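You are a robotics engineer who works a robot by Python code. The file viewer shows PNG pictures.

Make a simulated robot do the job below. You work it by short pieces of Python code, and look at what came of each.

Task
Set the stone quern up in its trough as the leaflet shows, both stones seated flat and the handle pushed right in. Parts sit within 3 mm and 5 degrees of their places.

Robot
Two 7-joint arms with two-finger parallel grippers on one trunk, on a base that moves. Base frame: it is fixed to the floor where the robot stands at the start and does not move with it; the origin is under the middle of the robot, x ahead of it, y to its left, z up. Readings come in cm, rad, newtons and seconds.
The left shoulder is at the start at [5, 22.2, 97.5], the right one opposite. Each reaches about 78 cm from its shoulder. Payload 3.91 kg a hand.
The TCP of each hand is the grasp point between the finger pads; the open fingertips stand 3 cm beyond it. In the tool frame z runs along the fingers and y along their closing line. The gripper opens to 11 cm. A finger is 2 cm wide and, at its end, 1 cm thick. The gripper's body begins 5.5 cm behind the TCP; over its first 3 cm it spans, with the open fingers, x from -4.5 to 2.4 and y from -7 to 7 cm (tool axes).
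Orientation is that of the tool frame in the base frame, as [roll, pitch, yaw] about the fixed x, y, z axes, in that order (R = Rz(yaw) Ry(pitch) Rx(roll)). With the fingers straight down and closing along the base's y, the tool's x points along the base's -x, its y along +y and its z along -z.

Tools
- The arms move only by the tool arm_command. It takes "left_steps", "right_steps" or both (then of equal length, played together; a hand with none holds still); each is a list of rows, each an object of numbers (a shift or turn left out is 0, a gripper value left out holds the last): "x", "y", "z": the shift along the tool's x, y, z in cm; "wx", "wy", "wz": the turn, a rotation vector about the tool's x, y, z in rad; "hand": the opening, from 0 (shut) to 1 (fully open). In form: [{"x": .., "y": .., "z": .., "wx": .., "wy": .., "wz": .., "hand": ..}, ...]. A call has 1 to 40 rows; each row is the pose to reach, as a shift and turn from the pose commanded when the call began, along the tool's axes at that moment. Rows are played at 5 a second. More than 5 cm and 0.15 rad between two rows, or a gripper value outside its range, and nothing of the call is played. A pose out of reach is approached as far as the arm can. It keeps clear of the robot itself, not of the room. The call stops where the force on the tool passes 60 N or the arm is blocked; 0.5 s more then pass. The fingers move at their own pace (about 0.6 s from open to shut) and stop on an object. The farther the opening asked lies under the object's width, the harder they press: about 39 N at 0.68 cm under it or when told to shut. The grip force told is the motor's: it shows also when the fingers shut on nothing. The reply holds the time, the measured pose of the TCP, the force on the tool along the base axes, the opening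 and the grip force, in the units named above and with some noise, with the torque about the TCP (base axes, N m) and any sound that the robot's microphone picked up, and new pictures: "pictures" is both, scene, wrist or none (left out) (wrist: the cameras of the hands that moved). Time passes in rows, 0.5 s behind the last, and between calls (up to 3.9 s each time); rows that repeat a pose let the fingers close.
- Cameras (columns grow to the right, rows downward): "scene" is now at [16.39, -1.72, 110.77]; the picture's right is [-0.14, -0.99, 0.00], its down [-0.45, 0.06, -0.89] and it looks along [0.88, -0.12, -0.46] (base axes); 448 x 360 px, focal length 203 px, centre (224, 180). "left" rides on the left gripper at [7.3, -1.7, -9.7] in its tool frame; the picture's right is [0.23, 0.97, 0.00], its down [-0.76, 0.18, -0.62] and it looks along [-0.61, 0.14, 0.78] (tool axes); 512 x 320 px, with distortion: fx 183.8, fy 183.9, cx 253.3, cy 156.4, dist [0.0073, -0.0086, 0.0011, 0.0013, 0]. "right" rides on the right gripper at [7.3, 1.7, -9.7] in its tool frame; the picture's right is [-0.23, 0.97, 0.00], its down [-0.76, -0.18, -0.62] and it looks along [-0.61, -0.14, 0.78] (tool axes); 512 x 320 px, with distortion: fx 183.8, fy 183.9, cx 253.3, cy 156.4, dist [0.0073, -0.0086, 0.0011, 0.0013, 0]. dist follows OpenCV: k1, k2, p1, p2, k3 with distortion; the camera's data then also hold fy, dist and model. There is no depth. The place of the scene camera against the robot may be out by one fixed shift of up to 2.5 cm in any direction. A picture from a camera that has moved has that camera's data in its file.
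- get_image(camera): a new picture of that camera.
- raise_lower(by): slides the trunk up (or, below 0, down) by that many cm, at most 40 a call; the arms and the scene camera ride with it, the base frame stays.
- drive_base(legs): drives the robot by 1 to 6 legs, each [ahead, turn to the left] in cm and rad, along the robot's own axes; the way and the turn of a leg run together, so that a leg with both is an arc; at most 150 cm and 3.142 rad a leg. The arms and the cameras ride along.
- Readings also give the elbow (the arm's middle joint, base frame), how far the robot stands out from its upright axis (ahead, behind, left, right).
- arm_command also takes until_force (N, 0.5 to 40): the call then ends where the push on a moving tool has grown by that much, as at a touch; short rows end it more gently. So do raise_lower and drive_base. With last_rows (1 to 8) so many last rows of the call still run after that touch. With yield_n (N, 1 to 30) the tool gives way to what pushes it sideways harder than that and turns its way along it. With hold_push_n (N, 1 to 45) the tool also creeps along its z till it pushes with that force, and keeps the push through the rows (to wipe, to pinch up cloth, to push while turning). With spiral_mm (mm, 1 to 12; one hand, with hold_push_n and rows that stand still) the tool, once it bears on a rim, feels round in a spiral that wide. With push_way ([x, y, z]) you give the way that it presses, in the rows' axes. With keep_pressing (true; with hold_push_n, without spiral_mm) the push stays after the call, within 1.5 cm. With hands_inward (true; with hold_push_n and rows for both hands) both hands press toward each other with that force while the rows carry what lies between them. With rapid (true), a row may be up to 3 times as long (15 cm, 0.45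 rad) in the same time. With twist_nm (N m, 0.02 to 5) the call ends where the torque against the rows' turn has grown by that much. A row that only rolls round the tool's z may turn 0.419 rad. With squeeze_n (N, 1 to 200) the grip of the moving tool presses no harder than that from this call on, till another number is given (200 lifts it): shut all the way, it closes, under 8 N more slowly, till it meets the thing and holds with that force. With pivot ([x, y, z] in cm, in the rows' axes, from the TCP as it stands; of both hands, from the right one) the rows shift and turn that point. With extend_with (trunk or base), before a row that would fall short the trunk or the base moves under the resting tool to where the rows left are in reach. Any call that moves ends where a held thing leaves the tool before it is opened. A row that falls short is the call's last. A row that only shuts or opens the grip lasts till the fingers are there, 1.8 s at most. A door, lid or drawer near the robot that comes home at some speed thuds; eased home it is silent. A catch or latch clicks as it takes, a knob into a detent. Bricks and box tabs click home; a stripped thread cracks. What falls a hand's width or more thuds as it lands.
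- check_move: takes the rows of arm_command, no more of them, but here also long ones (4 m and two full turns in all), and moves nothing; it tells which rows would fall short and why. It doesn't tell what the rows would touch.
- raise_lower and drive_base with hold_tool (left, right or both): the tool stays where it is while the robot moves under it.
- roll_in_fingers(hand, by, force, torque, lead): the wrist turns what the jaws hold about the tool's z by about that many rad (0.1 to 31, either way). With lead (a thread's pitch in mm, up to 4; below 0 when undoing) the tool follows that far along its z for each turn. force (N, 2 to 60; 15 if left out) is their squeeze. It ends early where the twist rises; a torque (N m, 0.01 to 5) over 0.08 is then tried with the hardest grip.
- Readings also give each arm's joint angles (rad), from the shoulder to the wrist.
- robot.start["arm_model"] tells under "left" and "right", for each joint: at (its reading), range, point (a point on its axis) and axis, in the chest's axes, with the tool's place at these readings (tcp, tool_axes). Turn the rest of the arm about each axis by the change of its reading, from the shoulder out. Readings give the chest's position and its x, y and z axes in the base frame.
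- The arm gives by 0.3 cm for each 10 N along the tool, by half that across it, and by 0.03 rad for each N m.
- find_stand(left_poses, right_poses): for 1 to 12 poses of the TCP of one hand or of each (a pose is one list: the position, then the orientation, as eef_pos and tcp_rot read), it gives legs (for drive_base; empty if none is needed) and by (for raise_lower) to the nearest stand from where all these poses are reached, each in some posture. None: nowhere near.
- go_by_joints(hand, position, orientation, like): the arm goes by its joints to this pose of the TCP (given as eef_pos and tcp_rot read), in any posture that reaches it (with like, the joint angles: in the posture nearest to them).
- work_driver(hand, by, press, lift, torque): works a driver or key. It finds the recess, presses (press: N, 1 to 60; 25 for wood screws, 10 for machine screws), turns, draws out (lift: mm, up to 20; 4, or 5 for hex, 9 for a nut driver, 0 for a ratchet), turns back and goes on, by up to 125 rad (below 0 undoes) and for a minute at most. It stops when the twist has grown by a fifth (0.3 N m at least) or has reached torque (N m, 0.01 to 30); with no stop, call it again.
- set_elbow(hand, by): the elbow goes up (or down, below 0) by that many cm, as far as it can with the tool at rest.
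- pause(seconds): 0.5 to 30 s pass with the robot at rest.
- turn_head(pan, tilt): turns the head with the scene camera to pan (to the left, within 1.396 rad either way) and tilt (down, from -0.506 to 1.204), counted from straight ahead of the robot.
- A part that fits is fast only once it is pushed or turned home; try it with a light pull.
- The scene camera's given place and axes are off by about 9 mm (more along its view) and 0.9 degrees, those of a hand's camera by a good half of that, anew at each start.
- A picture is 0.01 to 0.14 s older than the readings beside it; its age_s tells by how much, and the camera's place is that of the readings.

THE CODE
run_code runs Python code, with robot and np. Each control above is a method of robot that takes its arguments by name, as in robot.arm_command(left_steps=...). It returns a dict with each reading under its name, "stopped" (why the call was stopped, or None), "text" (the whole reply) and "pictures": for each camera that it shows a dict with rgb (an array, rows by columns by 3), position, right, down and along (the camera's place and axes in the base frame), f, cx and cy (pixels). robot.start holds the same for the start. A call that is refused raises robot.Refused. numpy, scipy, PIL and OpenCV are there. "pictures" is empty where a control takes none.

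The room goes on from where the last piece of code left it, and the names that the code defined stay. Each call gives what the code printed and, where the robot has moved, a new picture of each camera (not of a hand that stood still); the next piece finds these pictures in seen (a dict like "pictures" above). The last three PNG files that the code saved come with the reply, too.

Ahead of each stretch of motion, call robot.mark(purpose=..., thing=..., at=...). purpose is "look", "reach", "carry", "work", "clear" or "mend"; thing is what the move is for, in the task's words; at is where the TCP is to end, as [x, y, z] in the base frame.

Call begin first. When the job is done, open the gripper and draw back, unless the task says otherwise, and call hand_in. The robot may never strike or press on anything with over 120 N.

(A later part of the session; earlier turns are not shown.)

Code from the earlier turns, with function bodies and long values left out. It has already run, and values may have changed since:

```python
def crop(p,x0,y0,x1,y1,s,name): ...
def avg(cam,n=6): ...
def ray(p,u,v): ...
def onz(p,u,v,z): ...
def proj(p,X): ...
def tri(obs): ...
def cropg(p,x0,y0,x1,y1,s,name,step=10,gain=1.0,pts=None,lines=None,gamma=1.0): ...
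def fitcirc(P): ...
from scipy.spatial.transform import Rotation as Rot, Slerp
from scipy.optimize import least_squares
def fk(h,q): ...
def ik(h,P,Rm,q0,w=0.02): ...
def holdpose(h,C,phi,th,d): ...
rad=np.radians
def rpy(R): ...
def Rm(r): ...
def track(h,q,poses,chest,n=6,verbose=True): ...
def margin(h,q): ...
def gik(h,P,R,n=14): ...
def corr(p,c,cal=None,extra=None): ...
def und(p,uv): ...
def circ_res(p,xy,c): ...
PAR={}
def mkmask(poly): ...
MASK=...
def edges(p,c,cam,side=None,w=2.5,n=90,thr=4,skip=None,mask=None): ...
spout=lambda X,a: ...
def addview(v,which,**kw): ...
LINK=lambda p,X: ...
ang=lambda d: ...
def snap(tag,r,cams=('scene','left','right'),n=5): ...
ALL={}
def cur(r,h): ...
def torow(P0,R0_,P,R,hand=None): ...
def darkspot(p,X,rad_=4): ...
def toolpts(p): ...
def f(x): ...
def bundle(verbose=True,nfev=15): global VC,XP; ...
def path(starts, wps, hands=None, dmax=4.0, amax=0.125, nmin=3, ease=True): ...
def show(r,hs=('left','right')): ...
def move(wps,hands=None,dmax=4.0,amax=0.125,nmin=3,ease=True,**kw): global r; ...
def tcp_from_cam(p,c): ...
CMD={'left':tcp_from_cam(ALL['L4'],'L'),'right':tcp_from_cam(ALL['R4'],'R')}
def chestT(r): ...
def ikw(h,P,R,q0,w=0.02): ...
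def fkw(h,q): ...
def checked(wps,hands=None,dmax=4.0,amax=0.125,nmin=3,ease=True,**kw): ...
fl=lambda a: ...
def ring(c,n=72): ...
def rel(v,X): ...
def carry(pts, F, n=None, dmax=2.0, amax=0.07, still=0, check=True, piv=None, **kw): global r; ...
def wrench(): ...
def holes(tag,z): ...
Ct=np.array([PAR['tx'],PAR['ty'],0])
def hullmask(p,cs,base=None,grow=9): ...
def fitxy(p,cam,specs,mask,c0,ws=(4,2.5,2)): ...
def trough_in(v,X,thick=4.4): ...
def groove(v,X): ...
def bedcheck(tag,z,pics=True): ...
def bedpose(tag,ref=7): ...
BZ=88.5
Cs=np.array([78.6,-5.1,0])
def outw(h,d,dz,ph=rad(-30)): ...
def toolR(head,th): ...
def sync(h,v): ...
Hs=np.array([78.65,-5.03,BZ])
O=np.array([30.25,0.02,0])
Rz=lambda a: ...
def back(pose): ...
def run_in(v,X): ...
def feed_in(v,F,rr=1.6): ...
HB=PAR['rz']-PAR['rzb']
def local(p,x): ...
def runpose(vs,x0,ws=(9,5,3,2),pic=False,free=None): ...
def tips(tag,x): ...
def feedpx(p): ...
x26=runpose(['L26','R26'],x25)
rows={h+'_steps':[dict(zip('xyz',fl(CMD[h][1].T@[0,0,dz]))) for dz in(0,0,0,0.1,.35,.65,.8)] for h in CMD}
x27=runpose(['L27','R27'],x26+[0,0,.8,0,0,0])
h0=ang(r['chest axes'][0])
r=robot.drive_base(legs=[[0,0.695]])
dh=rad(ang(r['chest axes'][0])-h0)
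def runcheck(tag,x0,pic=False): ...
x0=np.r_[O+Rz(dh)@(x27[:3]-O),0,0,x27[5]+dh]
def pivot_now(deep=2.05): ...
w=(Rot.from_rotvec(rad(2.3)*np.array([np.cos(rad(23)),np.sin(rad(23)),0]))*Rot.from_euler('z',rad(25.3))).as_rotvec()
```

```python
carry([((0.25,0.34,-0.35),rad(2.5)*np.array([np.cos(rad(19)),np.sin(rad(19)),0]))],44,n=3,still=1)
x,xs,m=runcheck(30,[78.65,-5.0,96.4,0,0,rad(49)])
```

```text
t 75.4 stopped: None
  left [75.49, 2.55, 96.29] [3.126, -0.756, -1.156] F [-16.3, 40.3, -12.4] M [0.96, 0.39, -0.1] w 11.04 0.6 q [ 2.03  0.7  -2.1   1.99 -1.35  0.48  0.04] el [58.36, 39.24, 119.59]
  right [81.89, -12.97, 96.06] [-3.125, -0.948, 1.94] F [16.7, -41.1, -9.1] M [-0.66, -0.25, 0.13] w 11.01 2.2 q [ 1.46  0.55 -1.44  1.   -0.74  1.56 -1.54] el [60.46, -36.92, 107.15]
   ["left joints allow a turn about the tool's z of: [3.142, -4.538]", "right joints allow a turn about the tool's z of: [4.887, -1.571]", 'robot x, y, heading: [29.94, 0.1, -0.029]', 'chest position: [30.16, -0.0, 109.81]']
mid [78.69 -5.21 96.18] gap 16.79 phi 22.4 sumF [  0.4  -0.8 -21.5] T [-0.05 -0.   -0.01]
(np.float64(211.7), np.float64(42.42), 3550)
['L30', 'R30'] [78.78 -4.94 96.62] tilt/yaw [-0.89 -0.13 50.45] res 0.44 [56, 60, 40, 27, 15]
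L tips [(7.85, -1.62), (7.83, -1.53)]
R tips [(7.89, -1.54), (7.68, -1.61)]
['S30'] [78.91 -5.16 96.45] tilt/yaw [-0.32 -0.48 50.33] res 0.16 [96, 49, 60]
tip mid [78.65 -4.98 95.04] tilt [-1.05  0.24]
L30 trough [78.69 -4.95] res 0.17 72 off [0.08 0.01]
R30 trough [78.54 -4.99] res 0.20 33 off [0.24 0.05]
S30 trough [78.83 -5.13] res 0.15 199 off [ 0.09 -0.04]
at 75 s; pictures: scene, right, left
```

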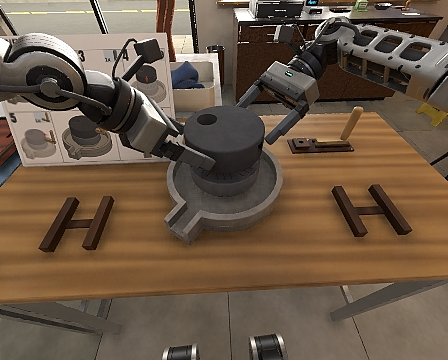

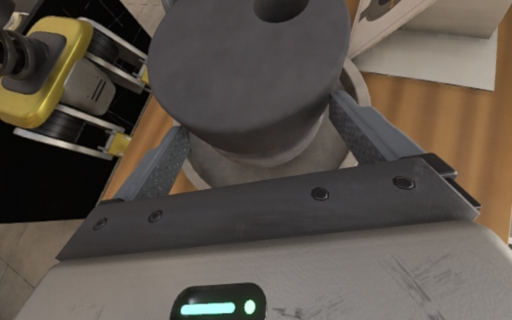

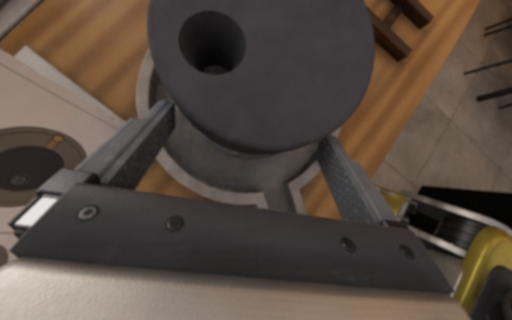

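```python
wv=rad(0.35)*np.array([np.cos(rad(19)),np.sin(rad(19)),0])
carry([((-0.12,0.06,-0.3),wv),((-0.12,0.06,-1.35),wv)],44,n=5,still=2)
x,xs,m=runcheck(31,[78.65,-5.0,95.2,0,0,rad(50)])
```

```text
t 77.0 stopped: None
  left [75.25, 2.53, 95.04] [3.128, -0.75, -1.16] F [-15.9, 41.5, -4.4] M [0.93, 0.45, -0.15] w 11.04 0.3 q [ 2.02  0.69 -2.14  2.   -1.4   0.45  0.08] el [58.4, 38.95, 119.3]
  right [81.83, -12.8, 94.58] [-3.128, -0.959, 1.947] F [15.8, -40.6, -10.7] M [-0.64, -0.31, 0.4] w 11.03 2.3 q [ 1.43  0.55 -1.44  1.   -0.75  1.54 -1.56] el [60.35, -36.72, 106.19]
   ["left joints allow a turn about the tool's z of: [3.142, -4.538]", "right joints allow a turn about the tool's z of: [5.061, -1.571]", 'robot x, y, heading: [29.94, 0.1, -0.029]', 'chest position: [30.18, 0.01, 109.81]']
mid [78.54 -5.14 94.81] gap 16.69 phi 23.2 sumF [ -0.1   0.9 -15.1] T [ 0.58  0.27 -0.02]
(np.float64(211.76), np.float64(42.58), 3514)
['L31', 'R31'] [78.64 -5.03 95.07] tilt/yaw [ 0.23 -0.04 50.3 ] res 0.41 [55, 60, 45, 19, 24]
L tips [(7.86, -1.62), (7.83, -1.49)]
R tips [(7.84, -1.44), (7.74, -1.54)]
['S31'] [77.31 -4.75 95.67] tilt/yaw [-0.63 -1.99 42.65] res 0.26 [93, 58, 60]
tip mid [78.56 -5.02 93.55] tilt [-0.31  0.39]
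L31 trough [78.7  -5.07] res 0.10 72 off [-0.06  0.04]
R31 trough [78.56 -5.  ] res 0.14 36 off [ 0.08 -0.03]
S31 trough [78.85 -5.1 ] res 0.14 187 off [-1.54  0.34]
at 77 s; pictures: scene, right, left
```

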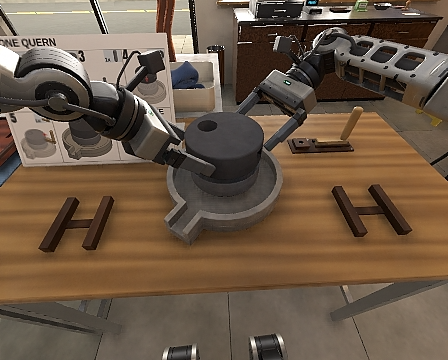

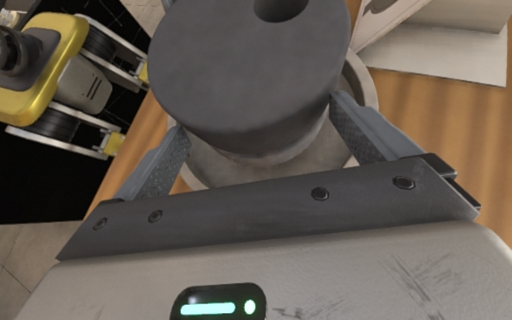

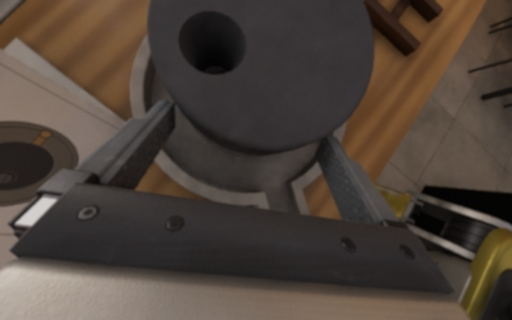

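```python
xs=runpose(['S31'],[78.8,-5.1,95.0,0,0,rad(50)],ws=(1.5,1.5,1.5))
p=corr(ALL['S31'],'S')
cropg(p,150,80,310,220,7,'a.png',gamma=.55,step=0,lines=[proj(p,ring((78.8,-5.1,z,7.73))[25:48]) for z in(95-HB,BZ-.15)]+[proj(p,ring((78.8,-5.1,94.85,7.73)))])
cropg(ALL['S30'],150,80,310,220,7,'b.png',gamma=.55,step=0)
cropg(seen['scene'],0,20,448,260,3,'c.png',gamma=.7,step=0)
```

```text
['S31'] [78.72 -5.1  95.09] tilt/yaw [ 0.41 -0.21 49.98] res 0.12 [93, 45, 60]
at 77 s; pictures: a.png, b.png, c.png
```

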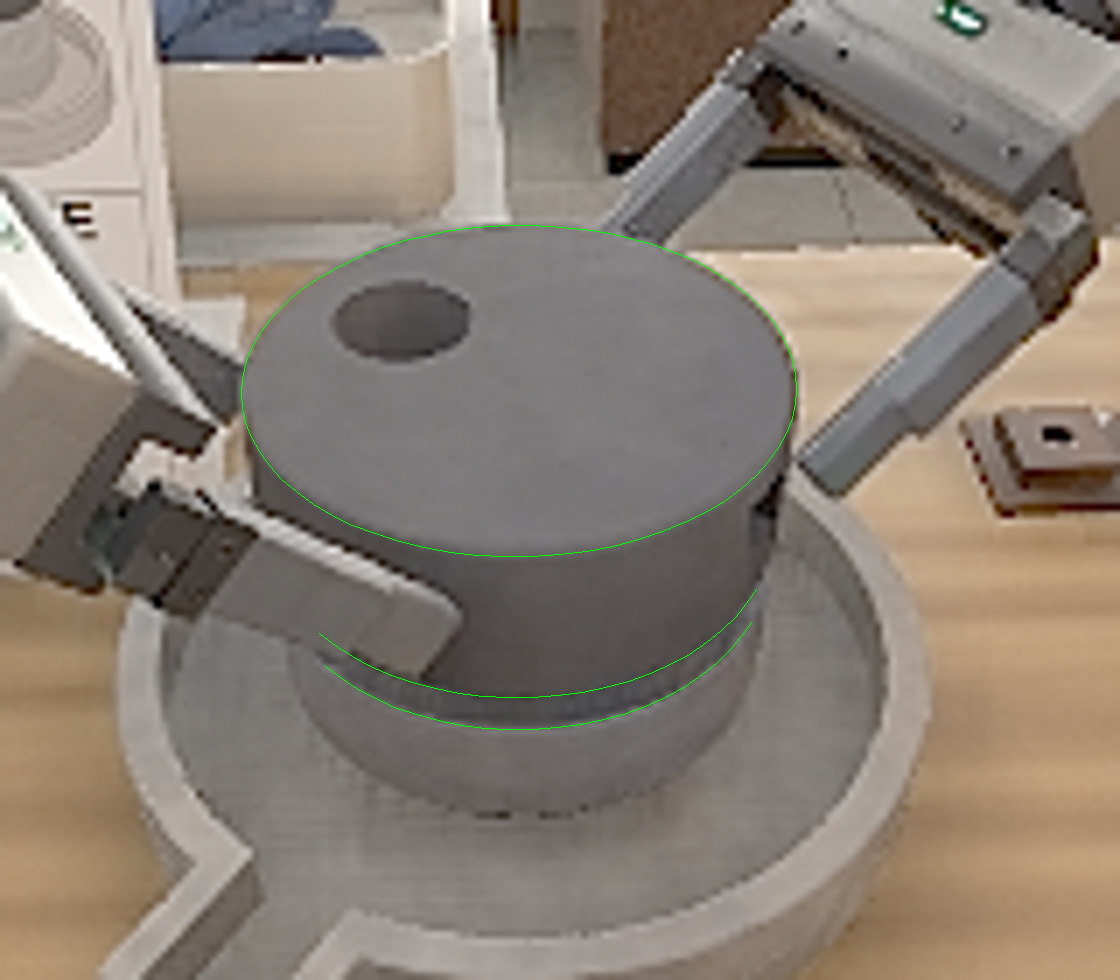

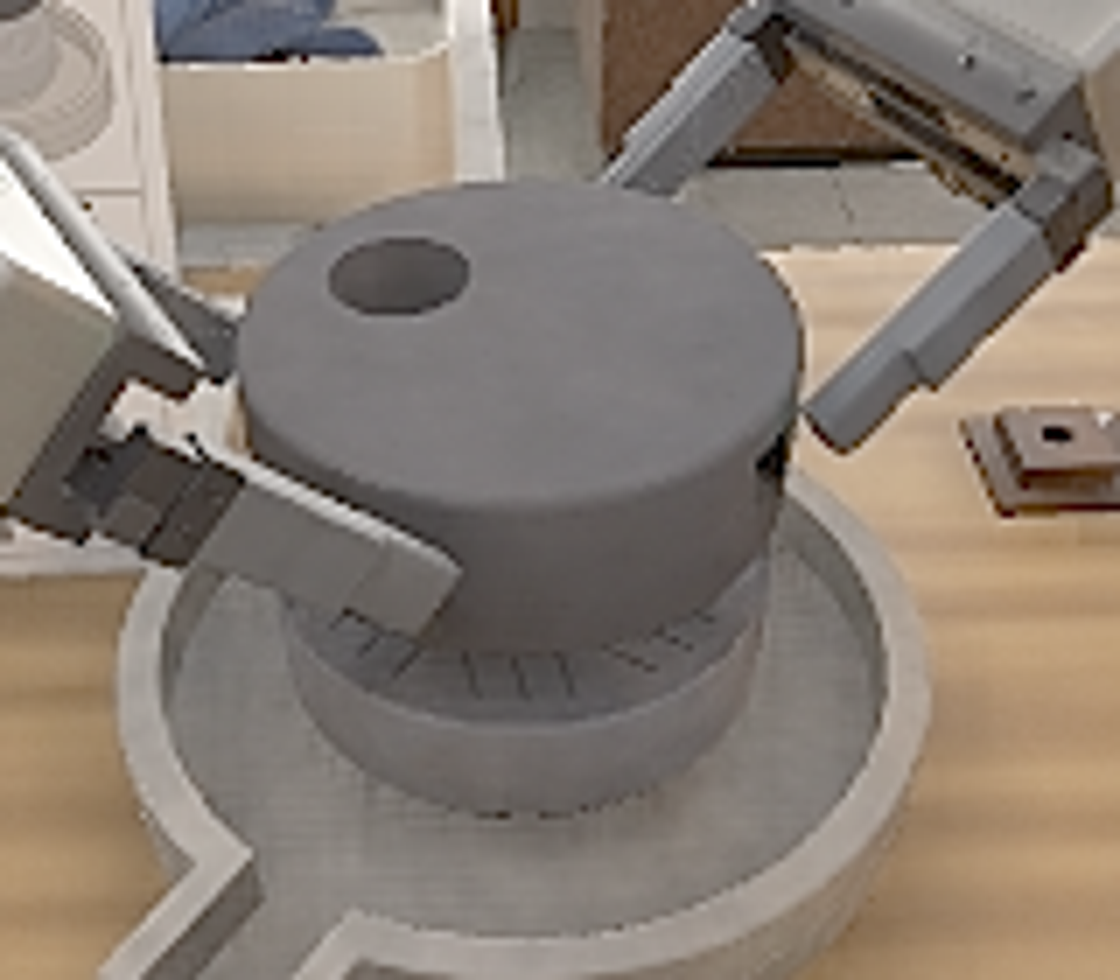

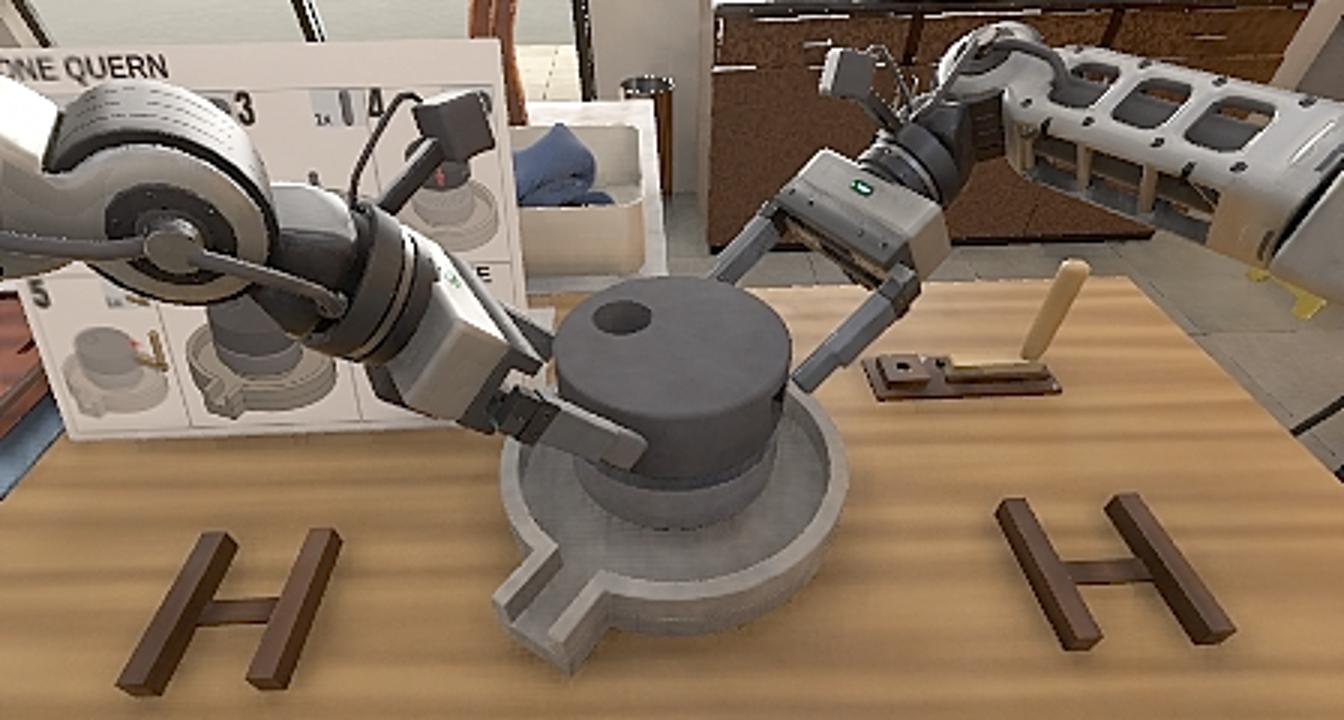

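```python
carry([((0.03,0,-1.95),0)],44,n=6,still=3)
snap(32,r,n=5)
x=runpose(['L32','R32'],[78.65,-5.03,94.05,0,0,rad(50)],ws=(5,3,2));tips(32,x)
xs=runpose(['S32'],[78.8,-5.1,x[2],0,0,rad(50)],ws=(1.5,1.5,1.5))
cropg(ALL['S32'],150,80,310,220,7,'a.png',gamma=.55,step=0)
```

```text
t 79.0 stopped: None
  left [75.26, 2.46, 93.71] [3.13, -0.771, -1.154] F [-13.4, 43.0, 1.8] M [0.5, 0.44, -0.25] w 11.04 0.8 q [ 1.99  0.68 -2.16  2.   -1.46  0.39  0.1 ] el [58.95, 38.78, 118.82]
  right [81.89, -12.91, 93.37] [-3.128, -0.966, 1.946] F [17.5, -40.2, 2.4] M [-0.37, 0.07, 0.37] w 11.0 2.9 q [ 1.41  0.54 -1.44  0.97 -0.75  1.54 -1.59] el [60.42, -36.82, 105.64]
   ["left joints allow a turn about the tool's z of: [3.142, -5.061]", "right joints allow a turn about the tool's z of: [5.061, -1.571]", 'robot x, y, heading: [29.94, 0.1, -0.029]', 'chest position: [30.28, -0.07, 109.78]']
mid [78.58 -5.22 93.54] gap 16.74 phi 23.3 sumF [4.1 2.8 4.2] T [-0.06  0.44 -0.26]
['L32', 'R32'] [78.49 -4.87 93.92] tilt/yaw [-0.42 -0.88 47.07] res 0.29 [51, 60, 43, 39, 13]
L tips [(7.77, -1.59), (7.63, -1.36)]
R tips [(7.88, -1.58), (7.77, -1.8)]
['S32'] [78.86 -5.12 93.77] tilt/yaw [ 0.15 -0.31 50.25] res 0.12 [94, 51, 60]
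at 79 s; pictures: scene, right, left, a.png
```

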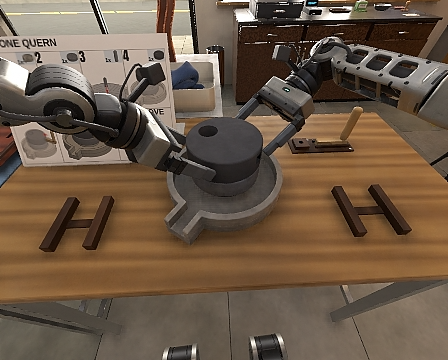

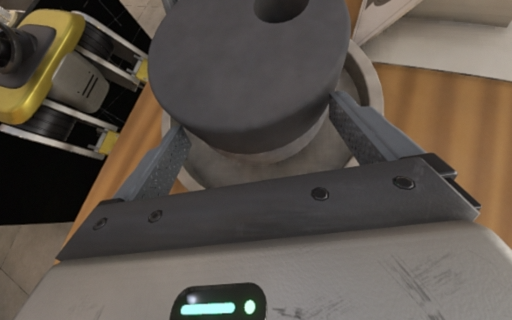

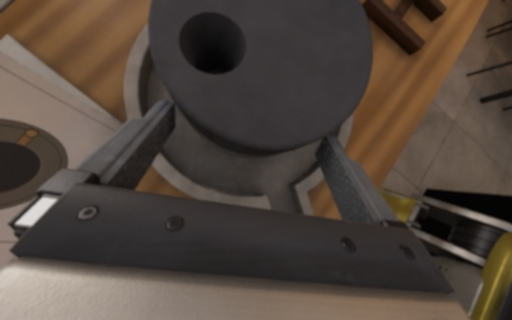

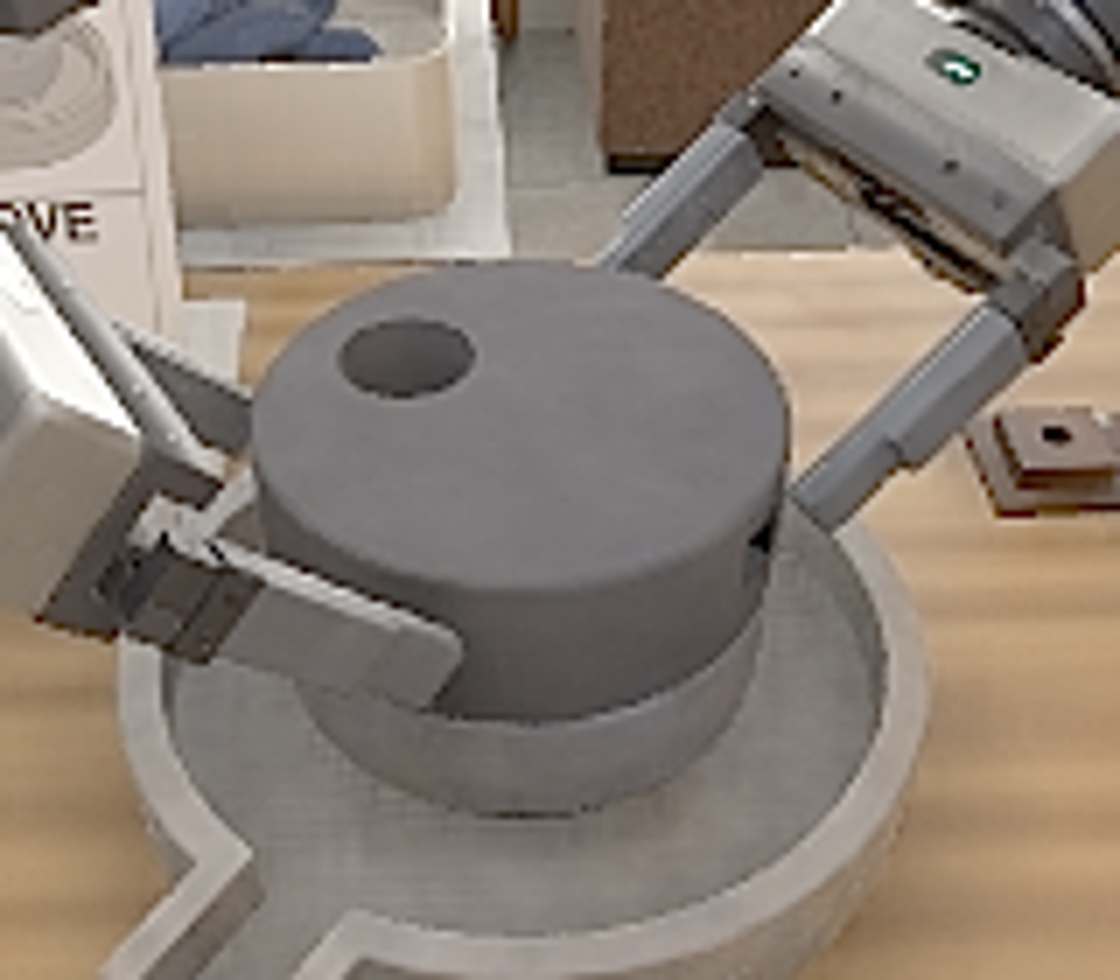

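```python
cropg(ALL['R17'],285,90,512,180,6,'a.png',gamma=.75)
cropg(ALL['S25'],225,135,252,160,36,'b.png',gamma=.5,step=5)
cropg(ALL['S32'],300,100,372,160,16,'c.png',gamma=.8,step=5)
```

```text
at 79 s; pictures: a.png, b.png, c.png
```

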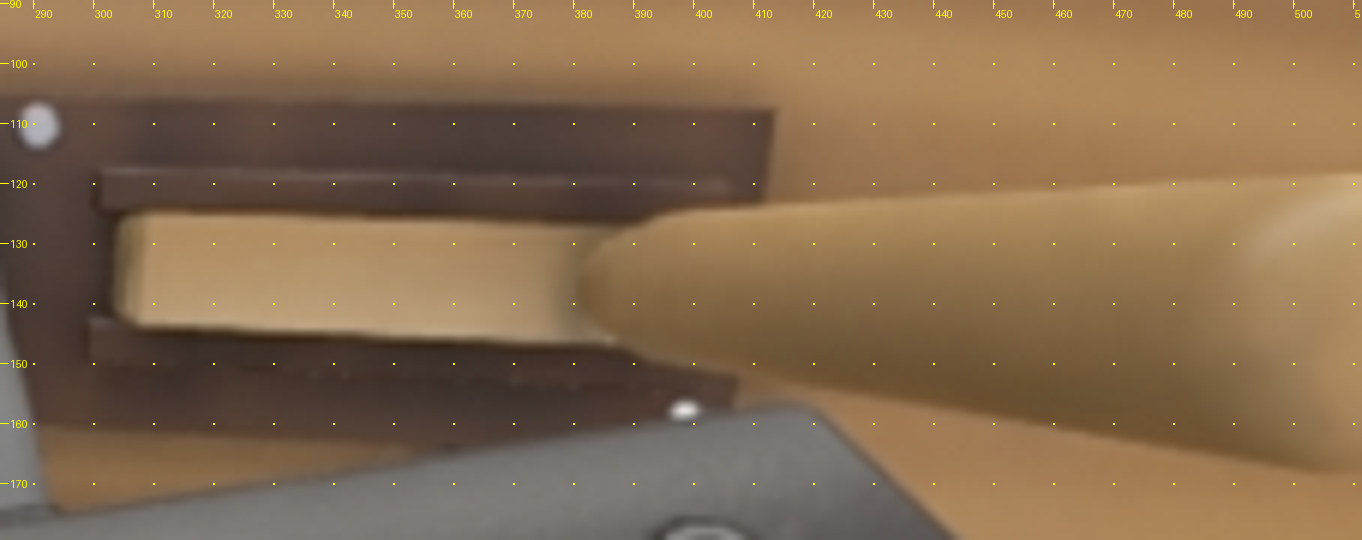

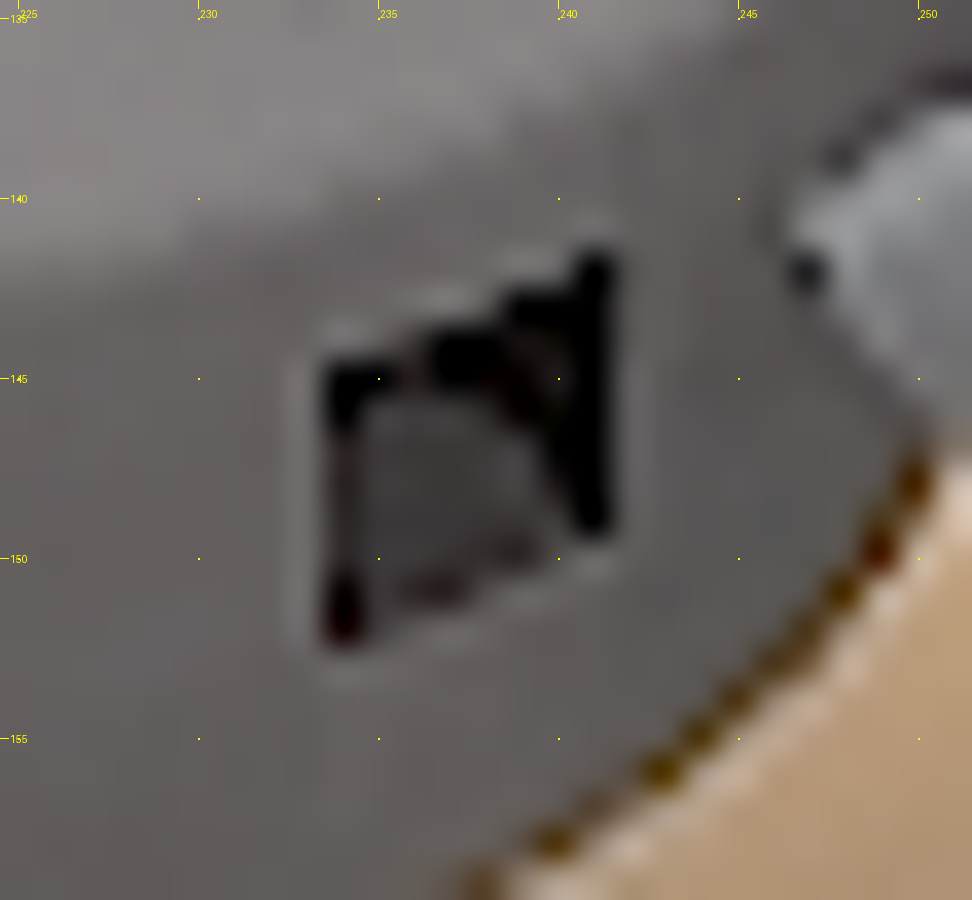

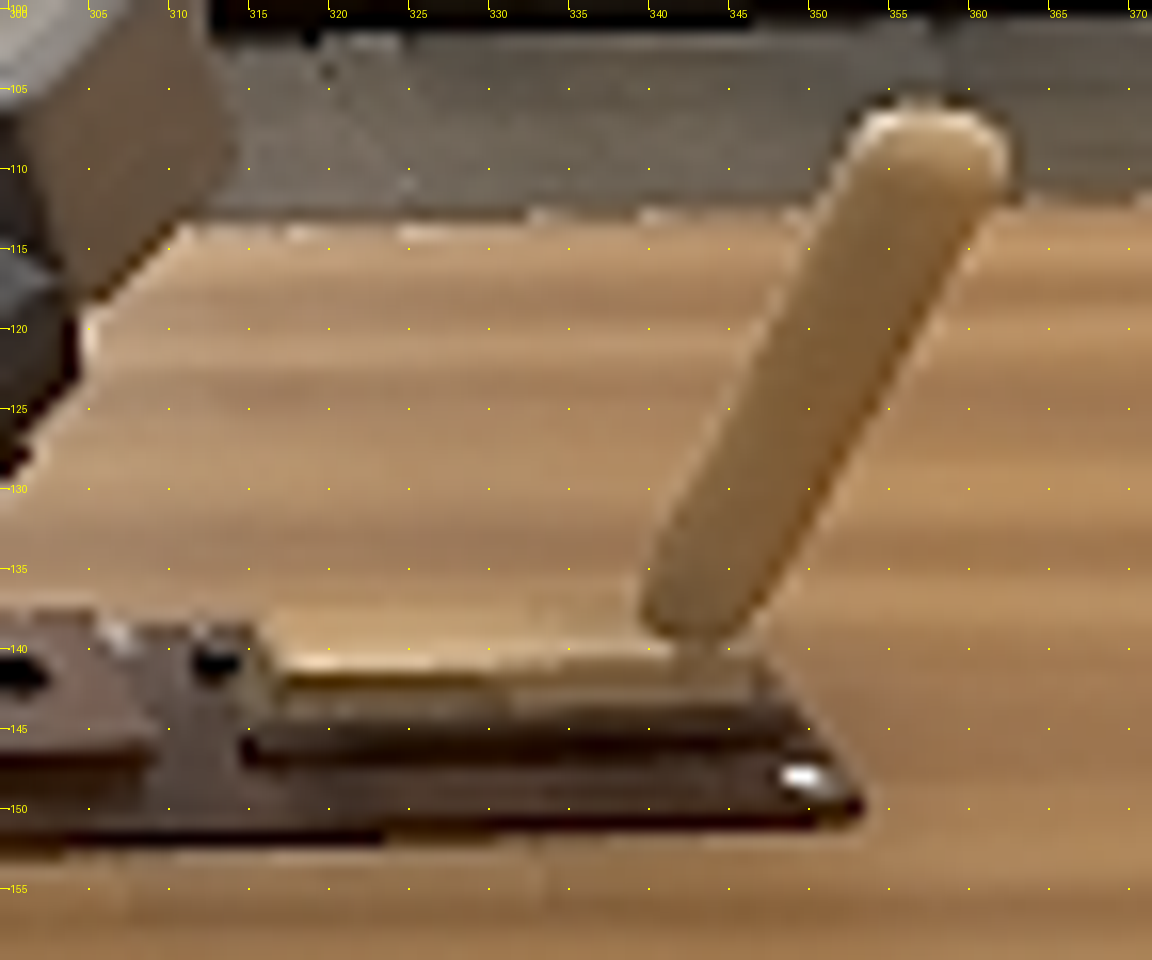

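```python
a14=corr(ALL['R14'],'R');a17=corr(ALL['R17'],'R');s32=corr(ALL['S32'],'S')
c1,e=tri([(a14,442.2,137),(a17,308,143.5)]);print('near top corner',c1,e)
c2,e=tri([(a14,452,124.8),(a17,308.7,124.7)]);print('far top corner',c2,e)
zt=(c1[2]+c2[2])/2
e1=[onz(a17,u,v,zt) for u,v in[(308,143.5),(385,147),(308.7,124.7),(385,127),(304,134),(380.5,137)]];print(e1,ang(e1[0]-e1[1]),ang(e1[2]-e1[3]),np.linalg.norm(e1[0]-e1[2]),np.linalg.norm(e1[1]-e1[3]))
print('plate',tri([(a14,394.5,84),(corr(ALL['R15'],'R'),237,102.3)]))
print('rear',onz(s32,347.5,140.3,zt),onz(s32,317,141.3,zt))
def postfit(obs,x0):
    def f(x):
        out=[]
        for p,u,v in obs:
            o,d=ray(p,u,v);n=np.array([-d[1],d[0]])/np.hypot(*d[:2]);out.append(abs(n@(x[:2]-o[:2]))-x[2])
        return out
    s=least_squares(f,x0);return s.x,s.fun
print(postfit([(a17,400,124.3),(a17,480,119.7),(a17,400,150.5),(a17,480,164.5),(s32,341.3,131),(s32,350.6,131),(s32,350,114),(s32,360.5,114)],[88.8,-41.1,1.1]))
x25s=runpose(['S25'],[67.13,-35.63,96.51,0,0,rad(-14.5)],ws=(2,2));pl=local(corr(ALL['S25'],'S'),x25s)
for uv in[(233.5,144.9),(241.5,141.7),(241.4,149.2),(233.5,152.6)]:
    o,d=ray(pl,*uv);print(o+d*(-7.75-o[0])/d[0])
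for th in(90,80,74):
    q=np.array(r['right_joint angles'])
    for P,hd in[((88.8,-41.1,97),-5),((88.8,-41.1,87),-5),((68,-17.8,97),-40),((70.8,-14.4,97),-40)]:
        q,e=ikw('right',np.array(P),toolR(rad(hd),rad(th)),q);print(th,P,q,round(e,3))
```

```text
near top corner [ 88.37 -33.67  82.09] [0.06, 0.06]
far top corner [ 90.18 -33.78  82.14] [0.03, 0.03]
[array([ 88.33, -33.72,  82.12]), array([ 87.71, -40.74,  82.12]), array([ 90.17, -33.81,  82.12]), array([ 89.58, -40.68,  82.12]), array([ 89.29, -33.35,  82.12]), array([ 88.67, -40.32,  82.12])] 84.93166084064354 85.10435319693259 1.8365725679784675 1.8702845213867092
plate (array([ 92.89, -26.26,  80.12]), [0.01, 0.01])
rear [ 87.84 -42.16  82.12] [ 88.64 -33.31  82.12]
(array([ 88.66, -40.9 ,   1.1 ]), array([-0.  ,  0.01, -0.03,  0.04,  0.01, -0.07, -0.02,  0.07]))
['S25'] [ 67.13 -35.63  96.51] tilt/yaw [ -0.39   0.41 -14.55] res 0.09 [95, 65, 60]
[-7.75  0.93 -1.14]
[-7.75 -0.84 -1.2 ]
[-7.75 -0.92 -2.99]
[-7.75  0.9  -2.96]
90 (88.8, -41.1, 97) [ 1.77  0.54 -1.92  0.51 -1.27  1.6   0.  ] 0.001
90 (88.8, -41.1, 87) [ 1.6   0.56 -1.93  0.55 -1.27  1.42  0.02] 0.0
90 (68, -17.8, 97) [ 2.07  0.78 -1.95  2.03 -1.26  1.41  1.82] 0.001
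90 (70.8, -14.4, 97) [ 2.03  0.64 -1.92  1.89 -1.24  1.4   1.82] 0.0
80 (88.8, -41.1, 97) [ 1.79  0.75 -1.81  0.9  -1.42  1.43  0.2 ] 0.001
80 (88.8, -41.1, 87) [ 1.61  0.75 -1.84  0.92 -1.44  1.23  0.21] 0.0
80 (68, -17.8, 97) [ 2.    0.77 -1.84  2.12 -1.45  1.52  1.97] 0.001
80 (70.8, -14.4, 97) [ 1.96  0.62 -1.82  1.97 -1.44  1.5   1.97] 0.0
74 (88.8, -41.1, 97) [ 1.75  0.84 -1.71  1.06 -1.54  1.36  0.28] 0.001
74 (88.8, -41.1, 87) [ 1.57  0.84 -1.74  1.07 -1.57  1.15  0.3 ] 0.0
74 (68, -17.8, 97) [ 1.91  0.75 -1.74  2.17 -1.58  1.62  2.05] 0.001
74 (70.8, -14.4, 97) [ 1.89  0.61 -1.74  2.02 -1.58  1.61  2.05] 0.0
at 79 s; pictures: none, as the robot has not moved
```

```python
php=rad(23);lv=np.array([-np.sin(php),np.cos(php),0])
CMD['left']=(cur(r,'left')[0]-1.8*lv,CMD['left'][1]);CMD['right']=(cur(r,'right')[0]+2.3*lv,CMD['right'][1])
post=np.array([88.63,-40.95,0]);Rh=toolR(rad(-5),rad(90))
wl=holdpose('left',Cs+[0,0,100],rad(20),rad(44),16)
robot.mark(purpose='clear',thing='runner stone',at=fl(wl[0]))
Pr=outw('right',9,5.5,php)[0]
checked({'left':[outw('left',2.0,.1,php),outw('left',4.2,1.0,php),wl],'right':[outw('right',2.5,.1,php),outw('right',4.8,1.0,php),(Pr,toolR(rad(103),rad(40)))]},dmax=2.2)
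snap(33,r,n=5);sync('right','R33');sync('left','L33')
robot.mark(purpose='reach',thing='handle',at=fl(post+[0,0,87.3]))
checked({'right':[(post+[-1.5,6,99],toolR(rad(30),rad(74))),(post+[0,0,96.5],Rh)]},hands={'right':lambda s:1-0.55*s},dmax=3.5)
snap(34,r,n=5)
p=corr(ALL['R34'],'R')
cropg(p,140,60,360,200,6,'a.png',gamma=.8,lines=[proj(p,ring((post[0],post[1],z,1.1))) for z in(82.1,91.3)])
cropg(ALL['S33'],160,110,270,220,10,'b.png',gamma=.55)
cropg(ALL['R33'],120,0,380,190,5,'c.png',gamma=.55)
```

```text
left 7 rows; err [-0.01  0.2   0.7 ] [0.13 0.12 0.09]
right 7 rows; err [-0.05  0.14 -0.04] [-0.15 -0.01 -0.13]
t 80.8 stopped: None
  left [73.12, 10.14, 100.7] [3.14, -0.8, -1.219] F [0.1, -0.6, -0.2] M [0.01, 0.04, -0.01] w 11.0 0.1 q [ 2.06  1.04 -2.    2.1  -1.13  0.67 -0.33] el [51.59, 46.39, 116.87]
  right [84.46, -18.94, 98.83] [-3.141, -0.87, 1.795] F [-0.2, -0.6, 0.4] M [0.02, 0.02, 0.01] w 10.95 0.0 q [ 1.53  0.62 -1.43  0.92 -0.8   1.59 -1.49] el [59.7, -38.7, 109.39]
   ["left joints allow a turn about the tool's z of: [2.793, -3.665]", "right joints allow a turn about the tool's z of: [4.887, -1.571]", 'robot x, y, heading: [29.94, 0.1, -0.029]', 'chest position: [30.24, -0.09, 109.78]']
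sync right [-0.07 -0.   -0.1 ] [-0.04 -0.03 -0.24]
sync left [-0.12  0.3   0.76] [0.01 0.19 0.01]
right 17 rows; err [ 0.02  0.3  -0.11] [-0.13  0.18 -0.16]
t 84.9 stopped: None
  right [88.65, -40.65, 96.39] [3.139, 0.003, -0.09] F [0.9, -0.7, 0.0] M [-0.02, -0.02, -0.02] w 4.87 0.1 q [ 1.75  0.56 -1.86  0.55 -1.33  1.61  0.04] el [60.14, -37.02, 113.83]
   ["right joints allow a turn about the tool's z of: [2.967, -2.967]", 'robot x, y, heading: [29.93, 0.1, -0.029]', 'chest position: [30.24, -0.1, 109.75]']
at 85 s; pictures: scene, right, left, a.png, b.png, c.png
```

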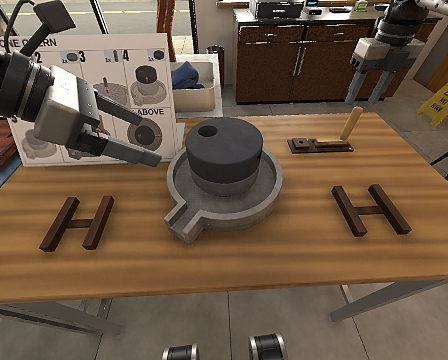

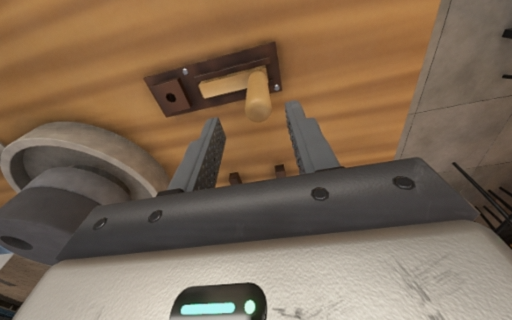

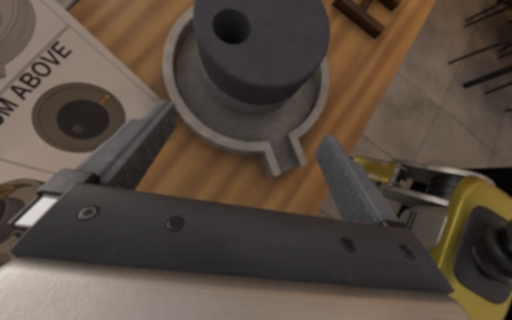

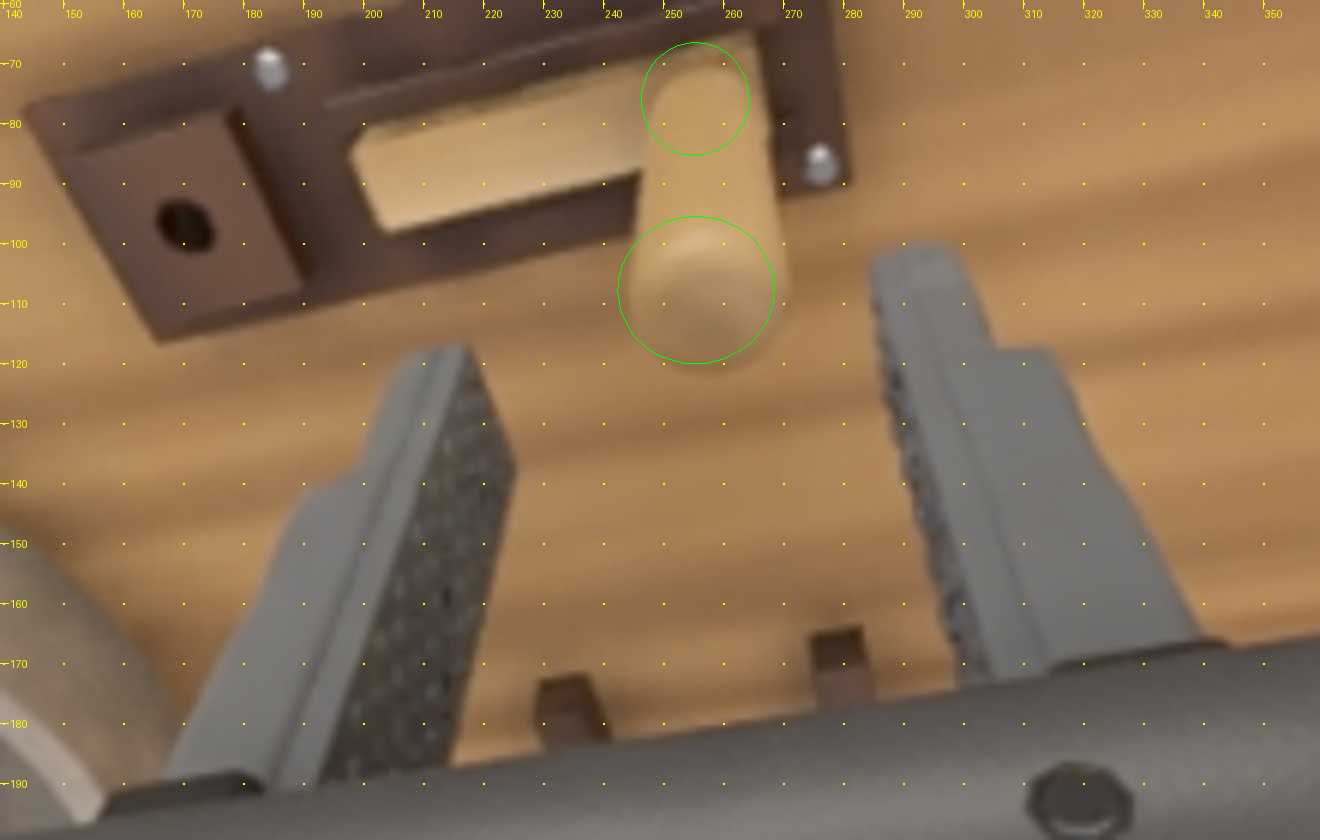

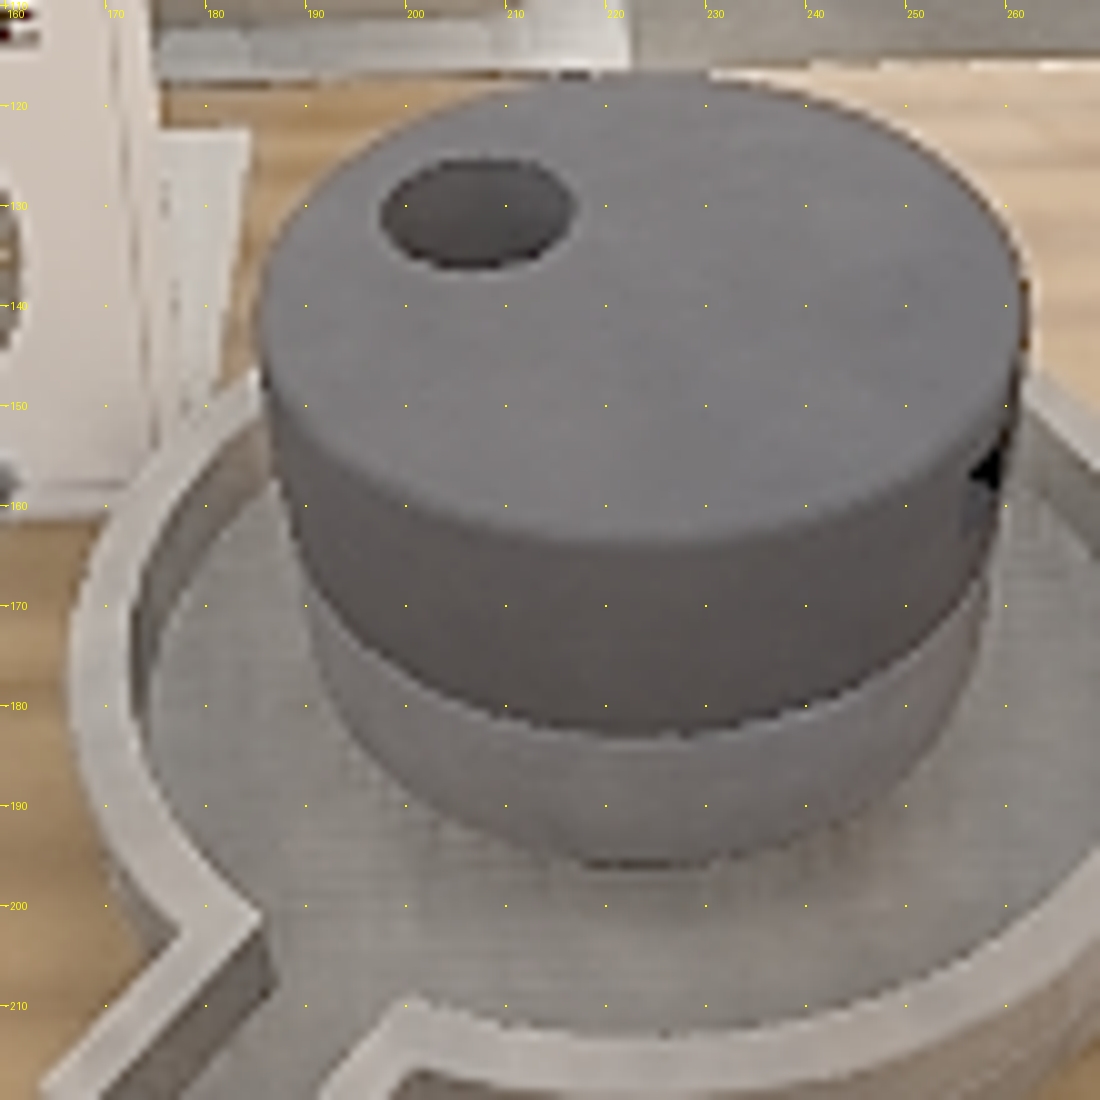

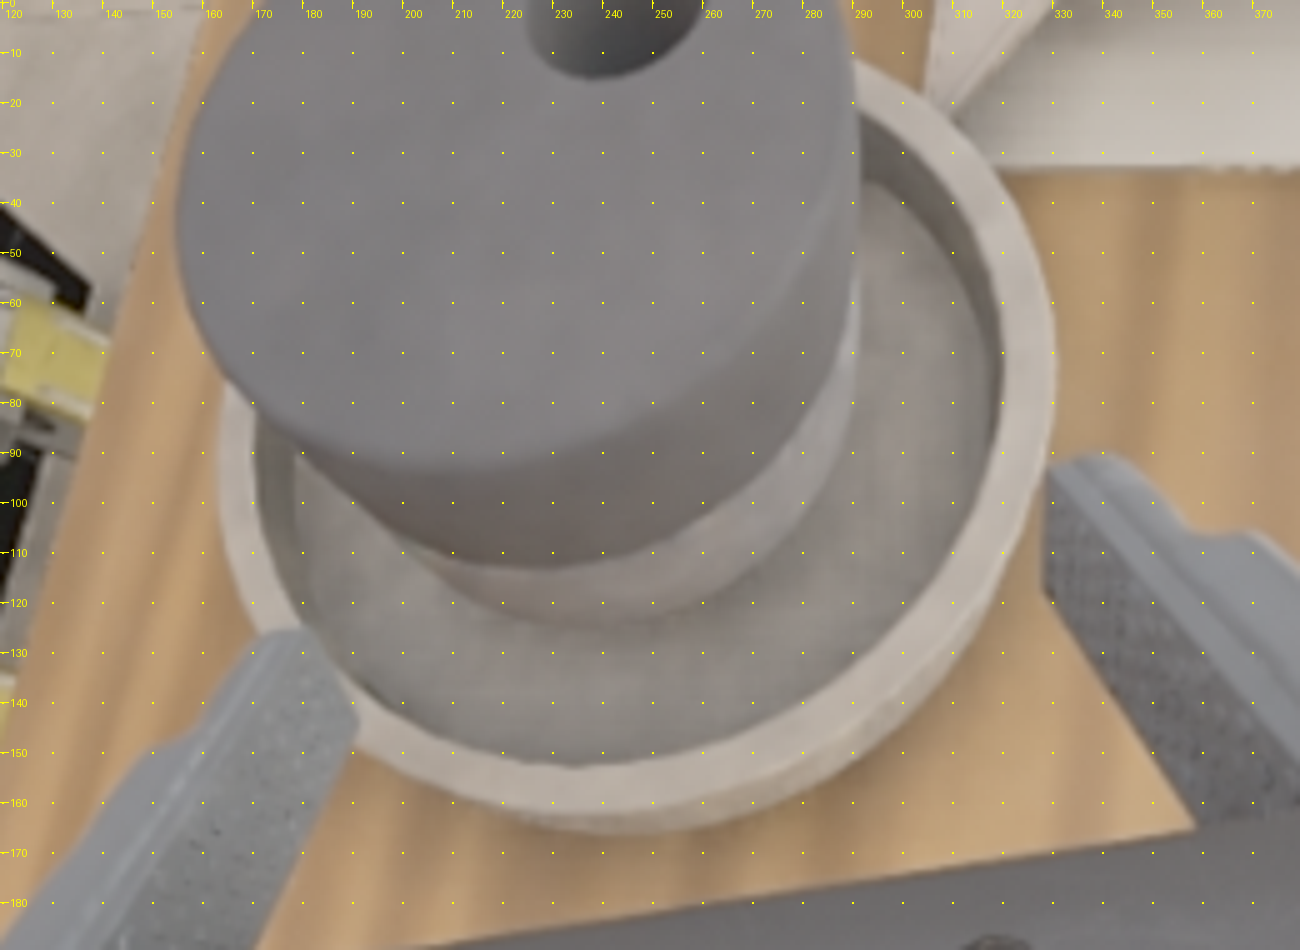

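```python
p=corr(ALL['R34'],'R');sync('right','R34')
print('corner',tri([(a14,442.2,137),(a17,308,143.5),(p,203.8,98.5)]))
E=[onz(p,u,v,82.05) for u,v in[(203.8,98.5),(245.5,87.8),(200.5,82.8),(265,66.5)]];print(E,ang(E[0]-E[1]))
pt=onz(p,257.3,109,91.3);print(pt)
n5=np.array([np.cos(rad(-5)),np.sin(rad(-5)),0]);b85=np.array([np.cos(rad(85)),np.sin(rad(85)),0])
post2=n5*((E[0]@n5+E[1]@n5)/2+0.9)+b85*(pt@b85);print(post2)
assert np.linalg.norm(post2-post)<.5
checked({'right':[(post2+[0,0,93.5],Rh),(post2+[0,0,87.4],Rh)]},hands={'right':lambda s:0.45-0.1*s},dmax=2.0)
snap(35,r,('right',),n=5)
p=corr(ALL['R35'],'R');print(rel('R35',post2+[0,0,82.05]))
cropg(p,140,40,340,200,6,'a.png',gamma=.8,lines=[proj(p,ring((post2[0],post2[1],z,1.1))) for z in(82.05,91.3)])
```

```text
sync right [ 0.04  0.2  -0.07] [-0.12  0.27 -0.07]
corner (array([ 88.27, -33.62,  82.29]), [0.11, 0.11, 0.12])
[array([ 88.07, -33.54,  82.05]), array([ 87.67, -39.31,  82.05]), array([ 90.03, -34.11,  82.05]), array([ 89.32, -42.38,  82.05])] 86.02035128891859
[ 88.53 -41.08  91.3 ]
[ 88.37 -41.06   0.  ]
right 6 rows; err [0.01 0.06 0.22] [ 0.3  -0.25  0.59]
t 86.4 stopped: None
  right [88.38, -41.0, 87.62] [-3.136, -0.004, -0.077] F [-0.7, -0.2, -0.3] M [-0.01, 0.0, -0.03] w 3.89 0.1 q [ 1.6   0.6  -1.85  0.62 -1.34  1.44  0.05] el [59.88, -38.31, 109.91]
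   ["right joints allow a turn about the tool's z of: [2.967, -2.967]", 'robot x, y, heading: [29.94, 0.1, -0.029]', 'chest position: [30.26, -0.09, 109.75]']
[-0.07 -0.03  5.34]
at 86 s; pictures: scene, right, a.png
```

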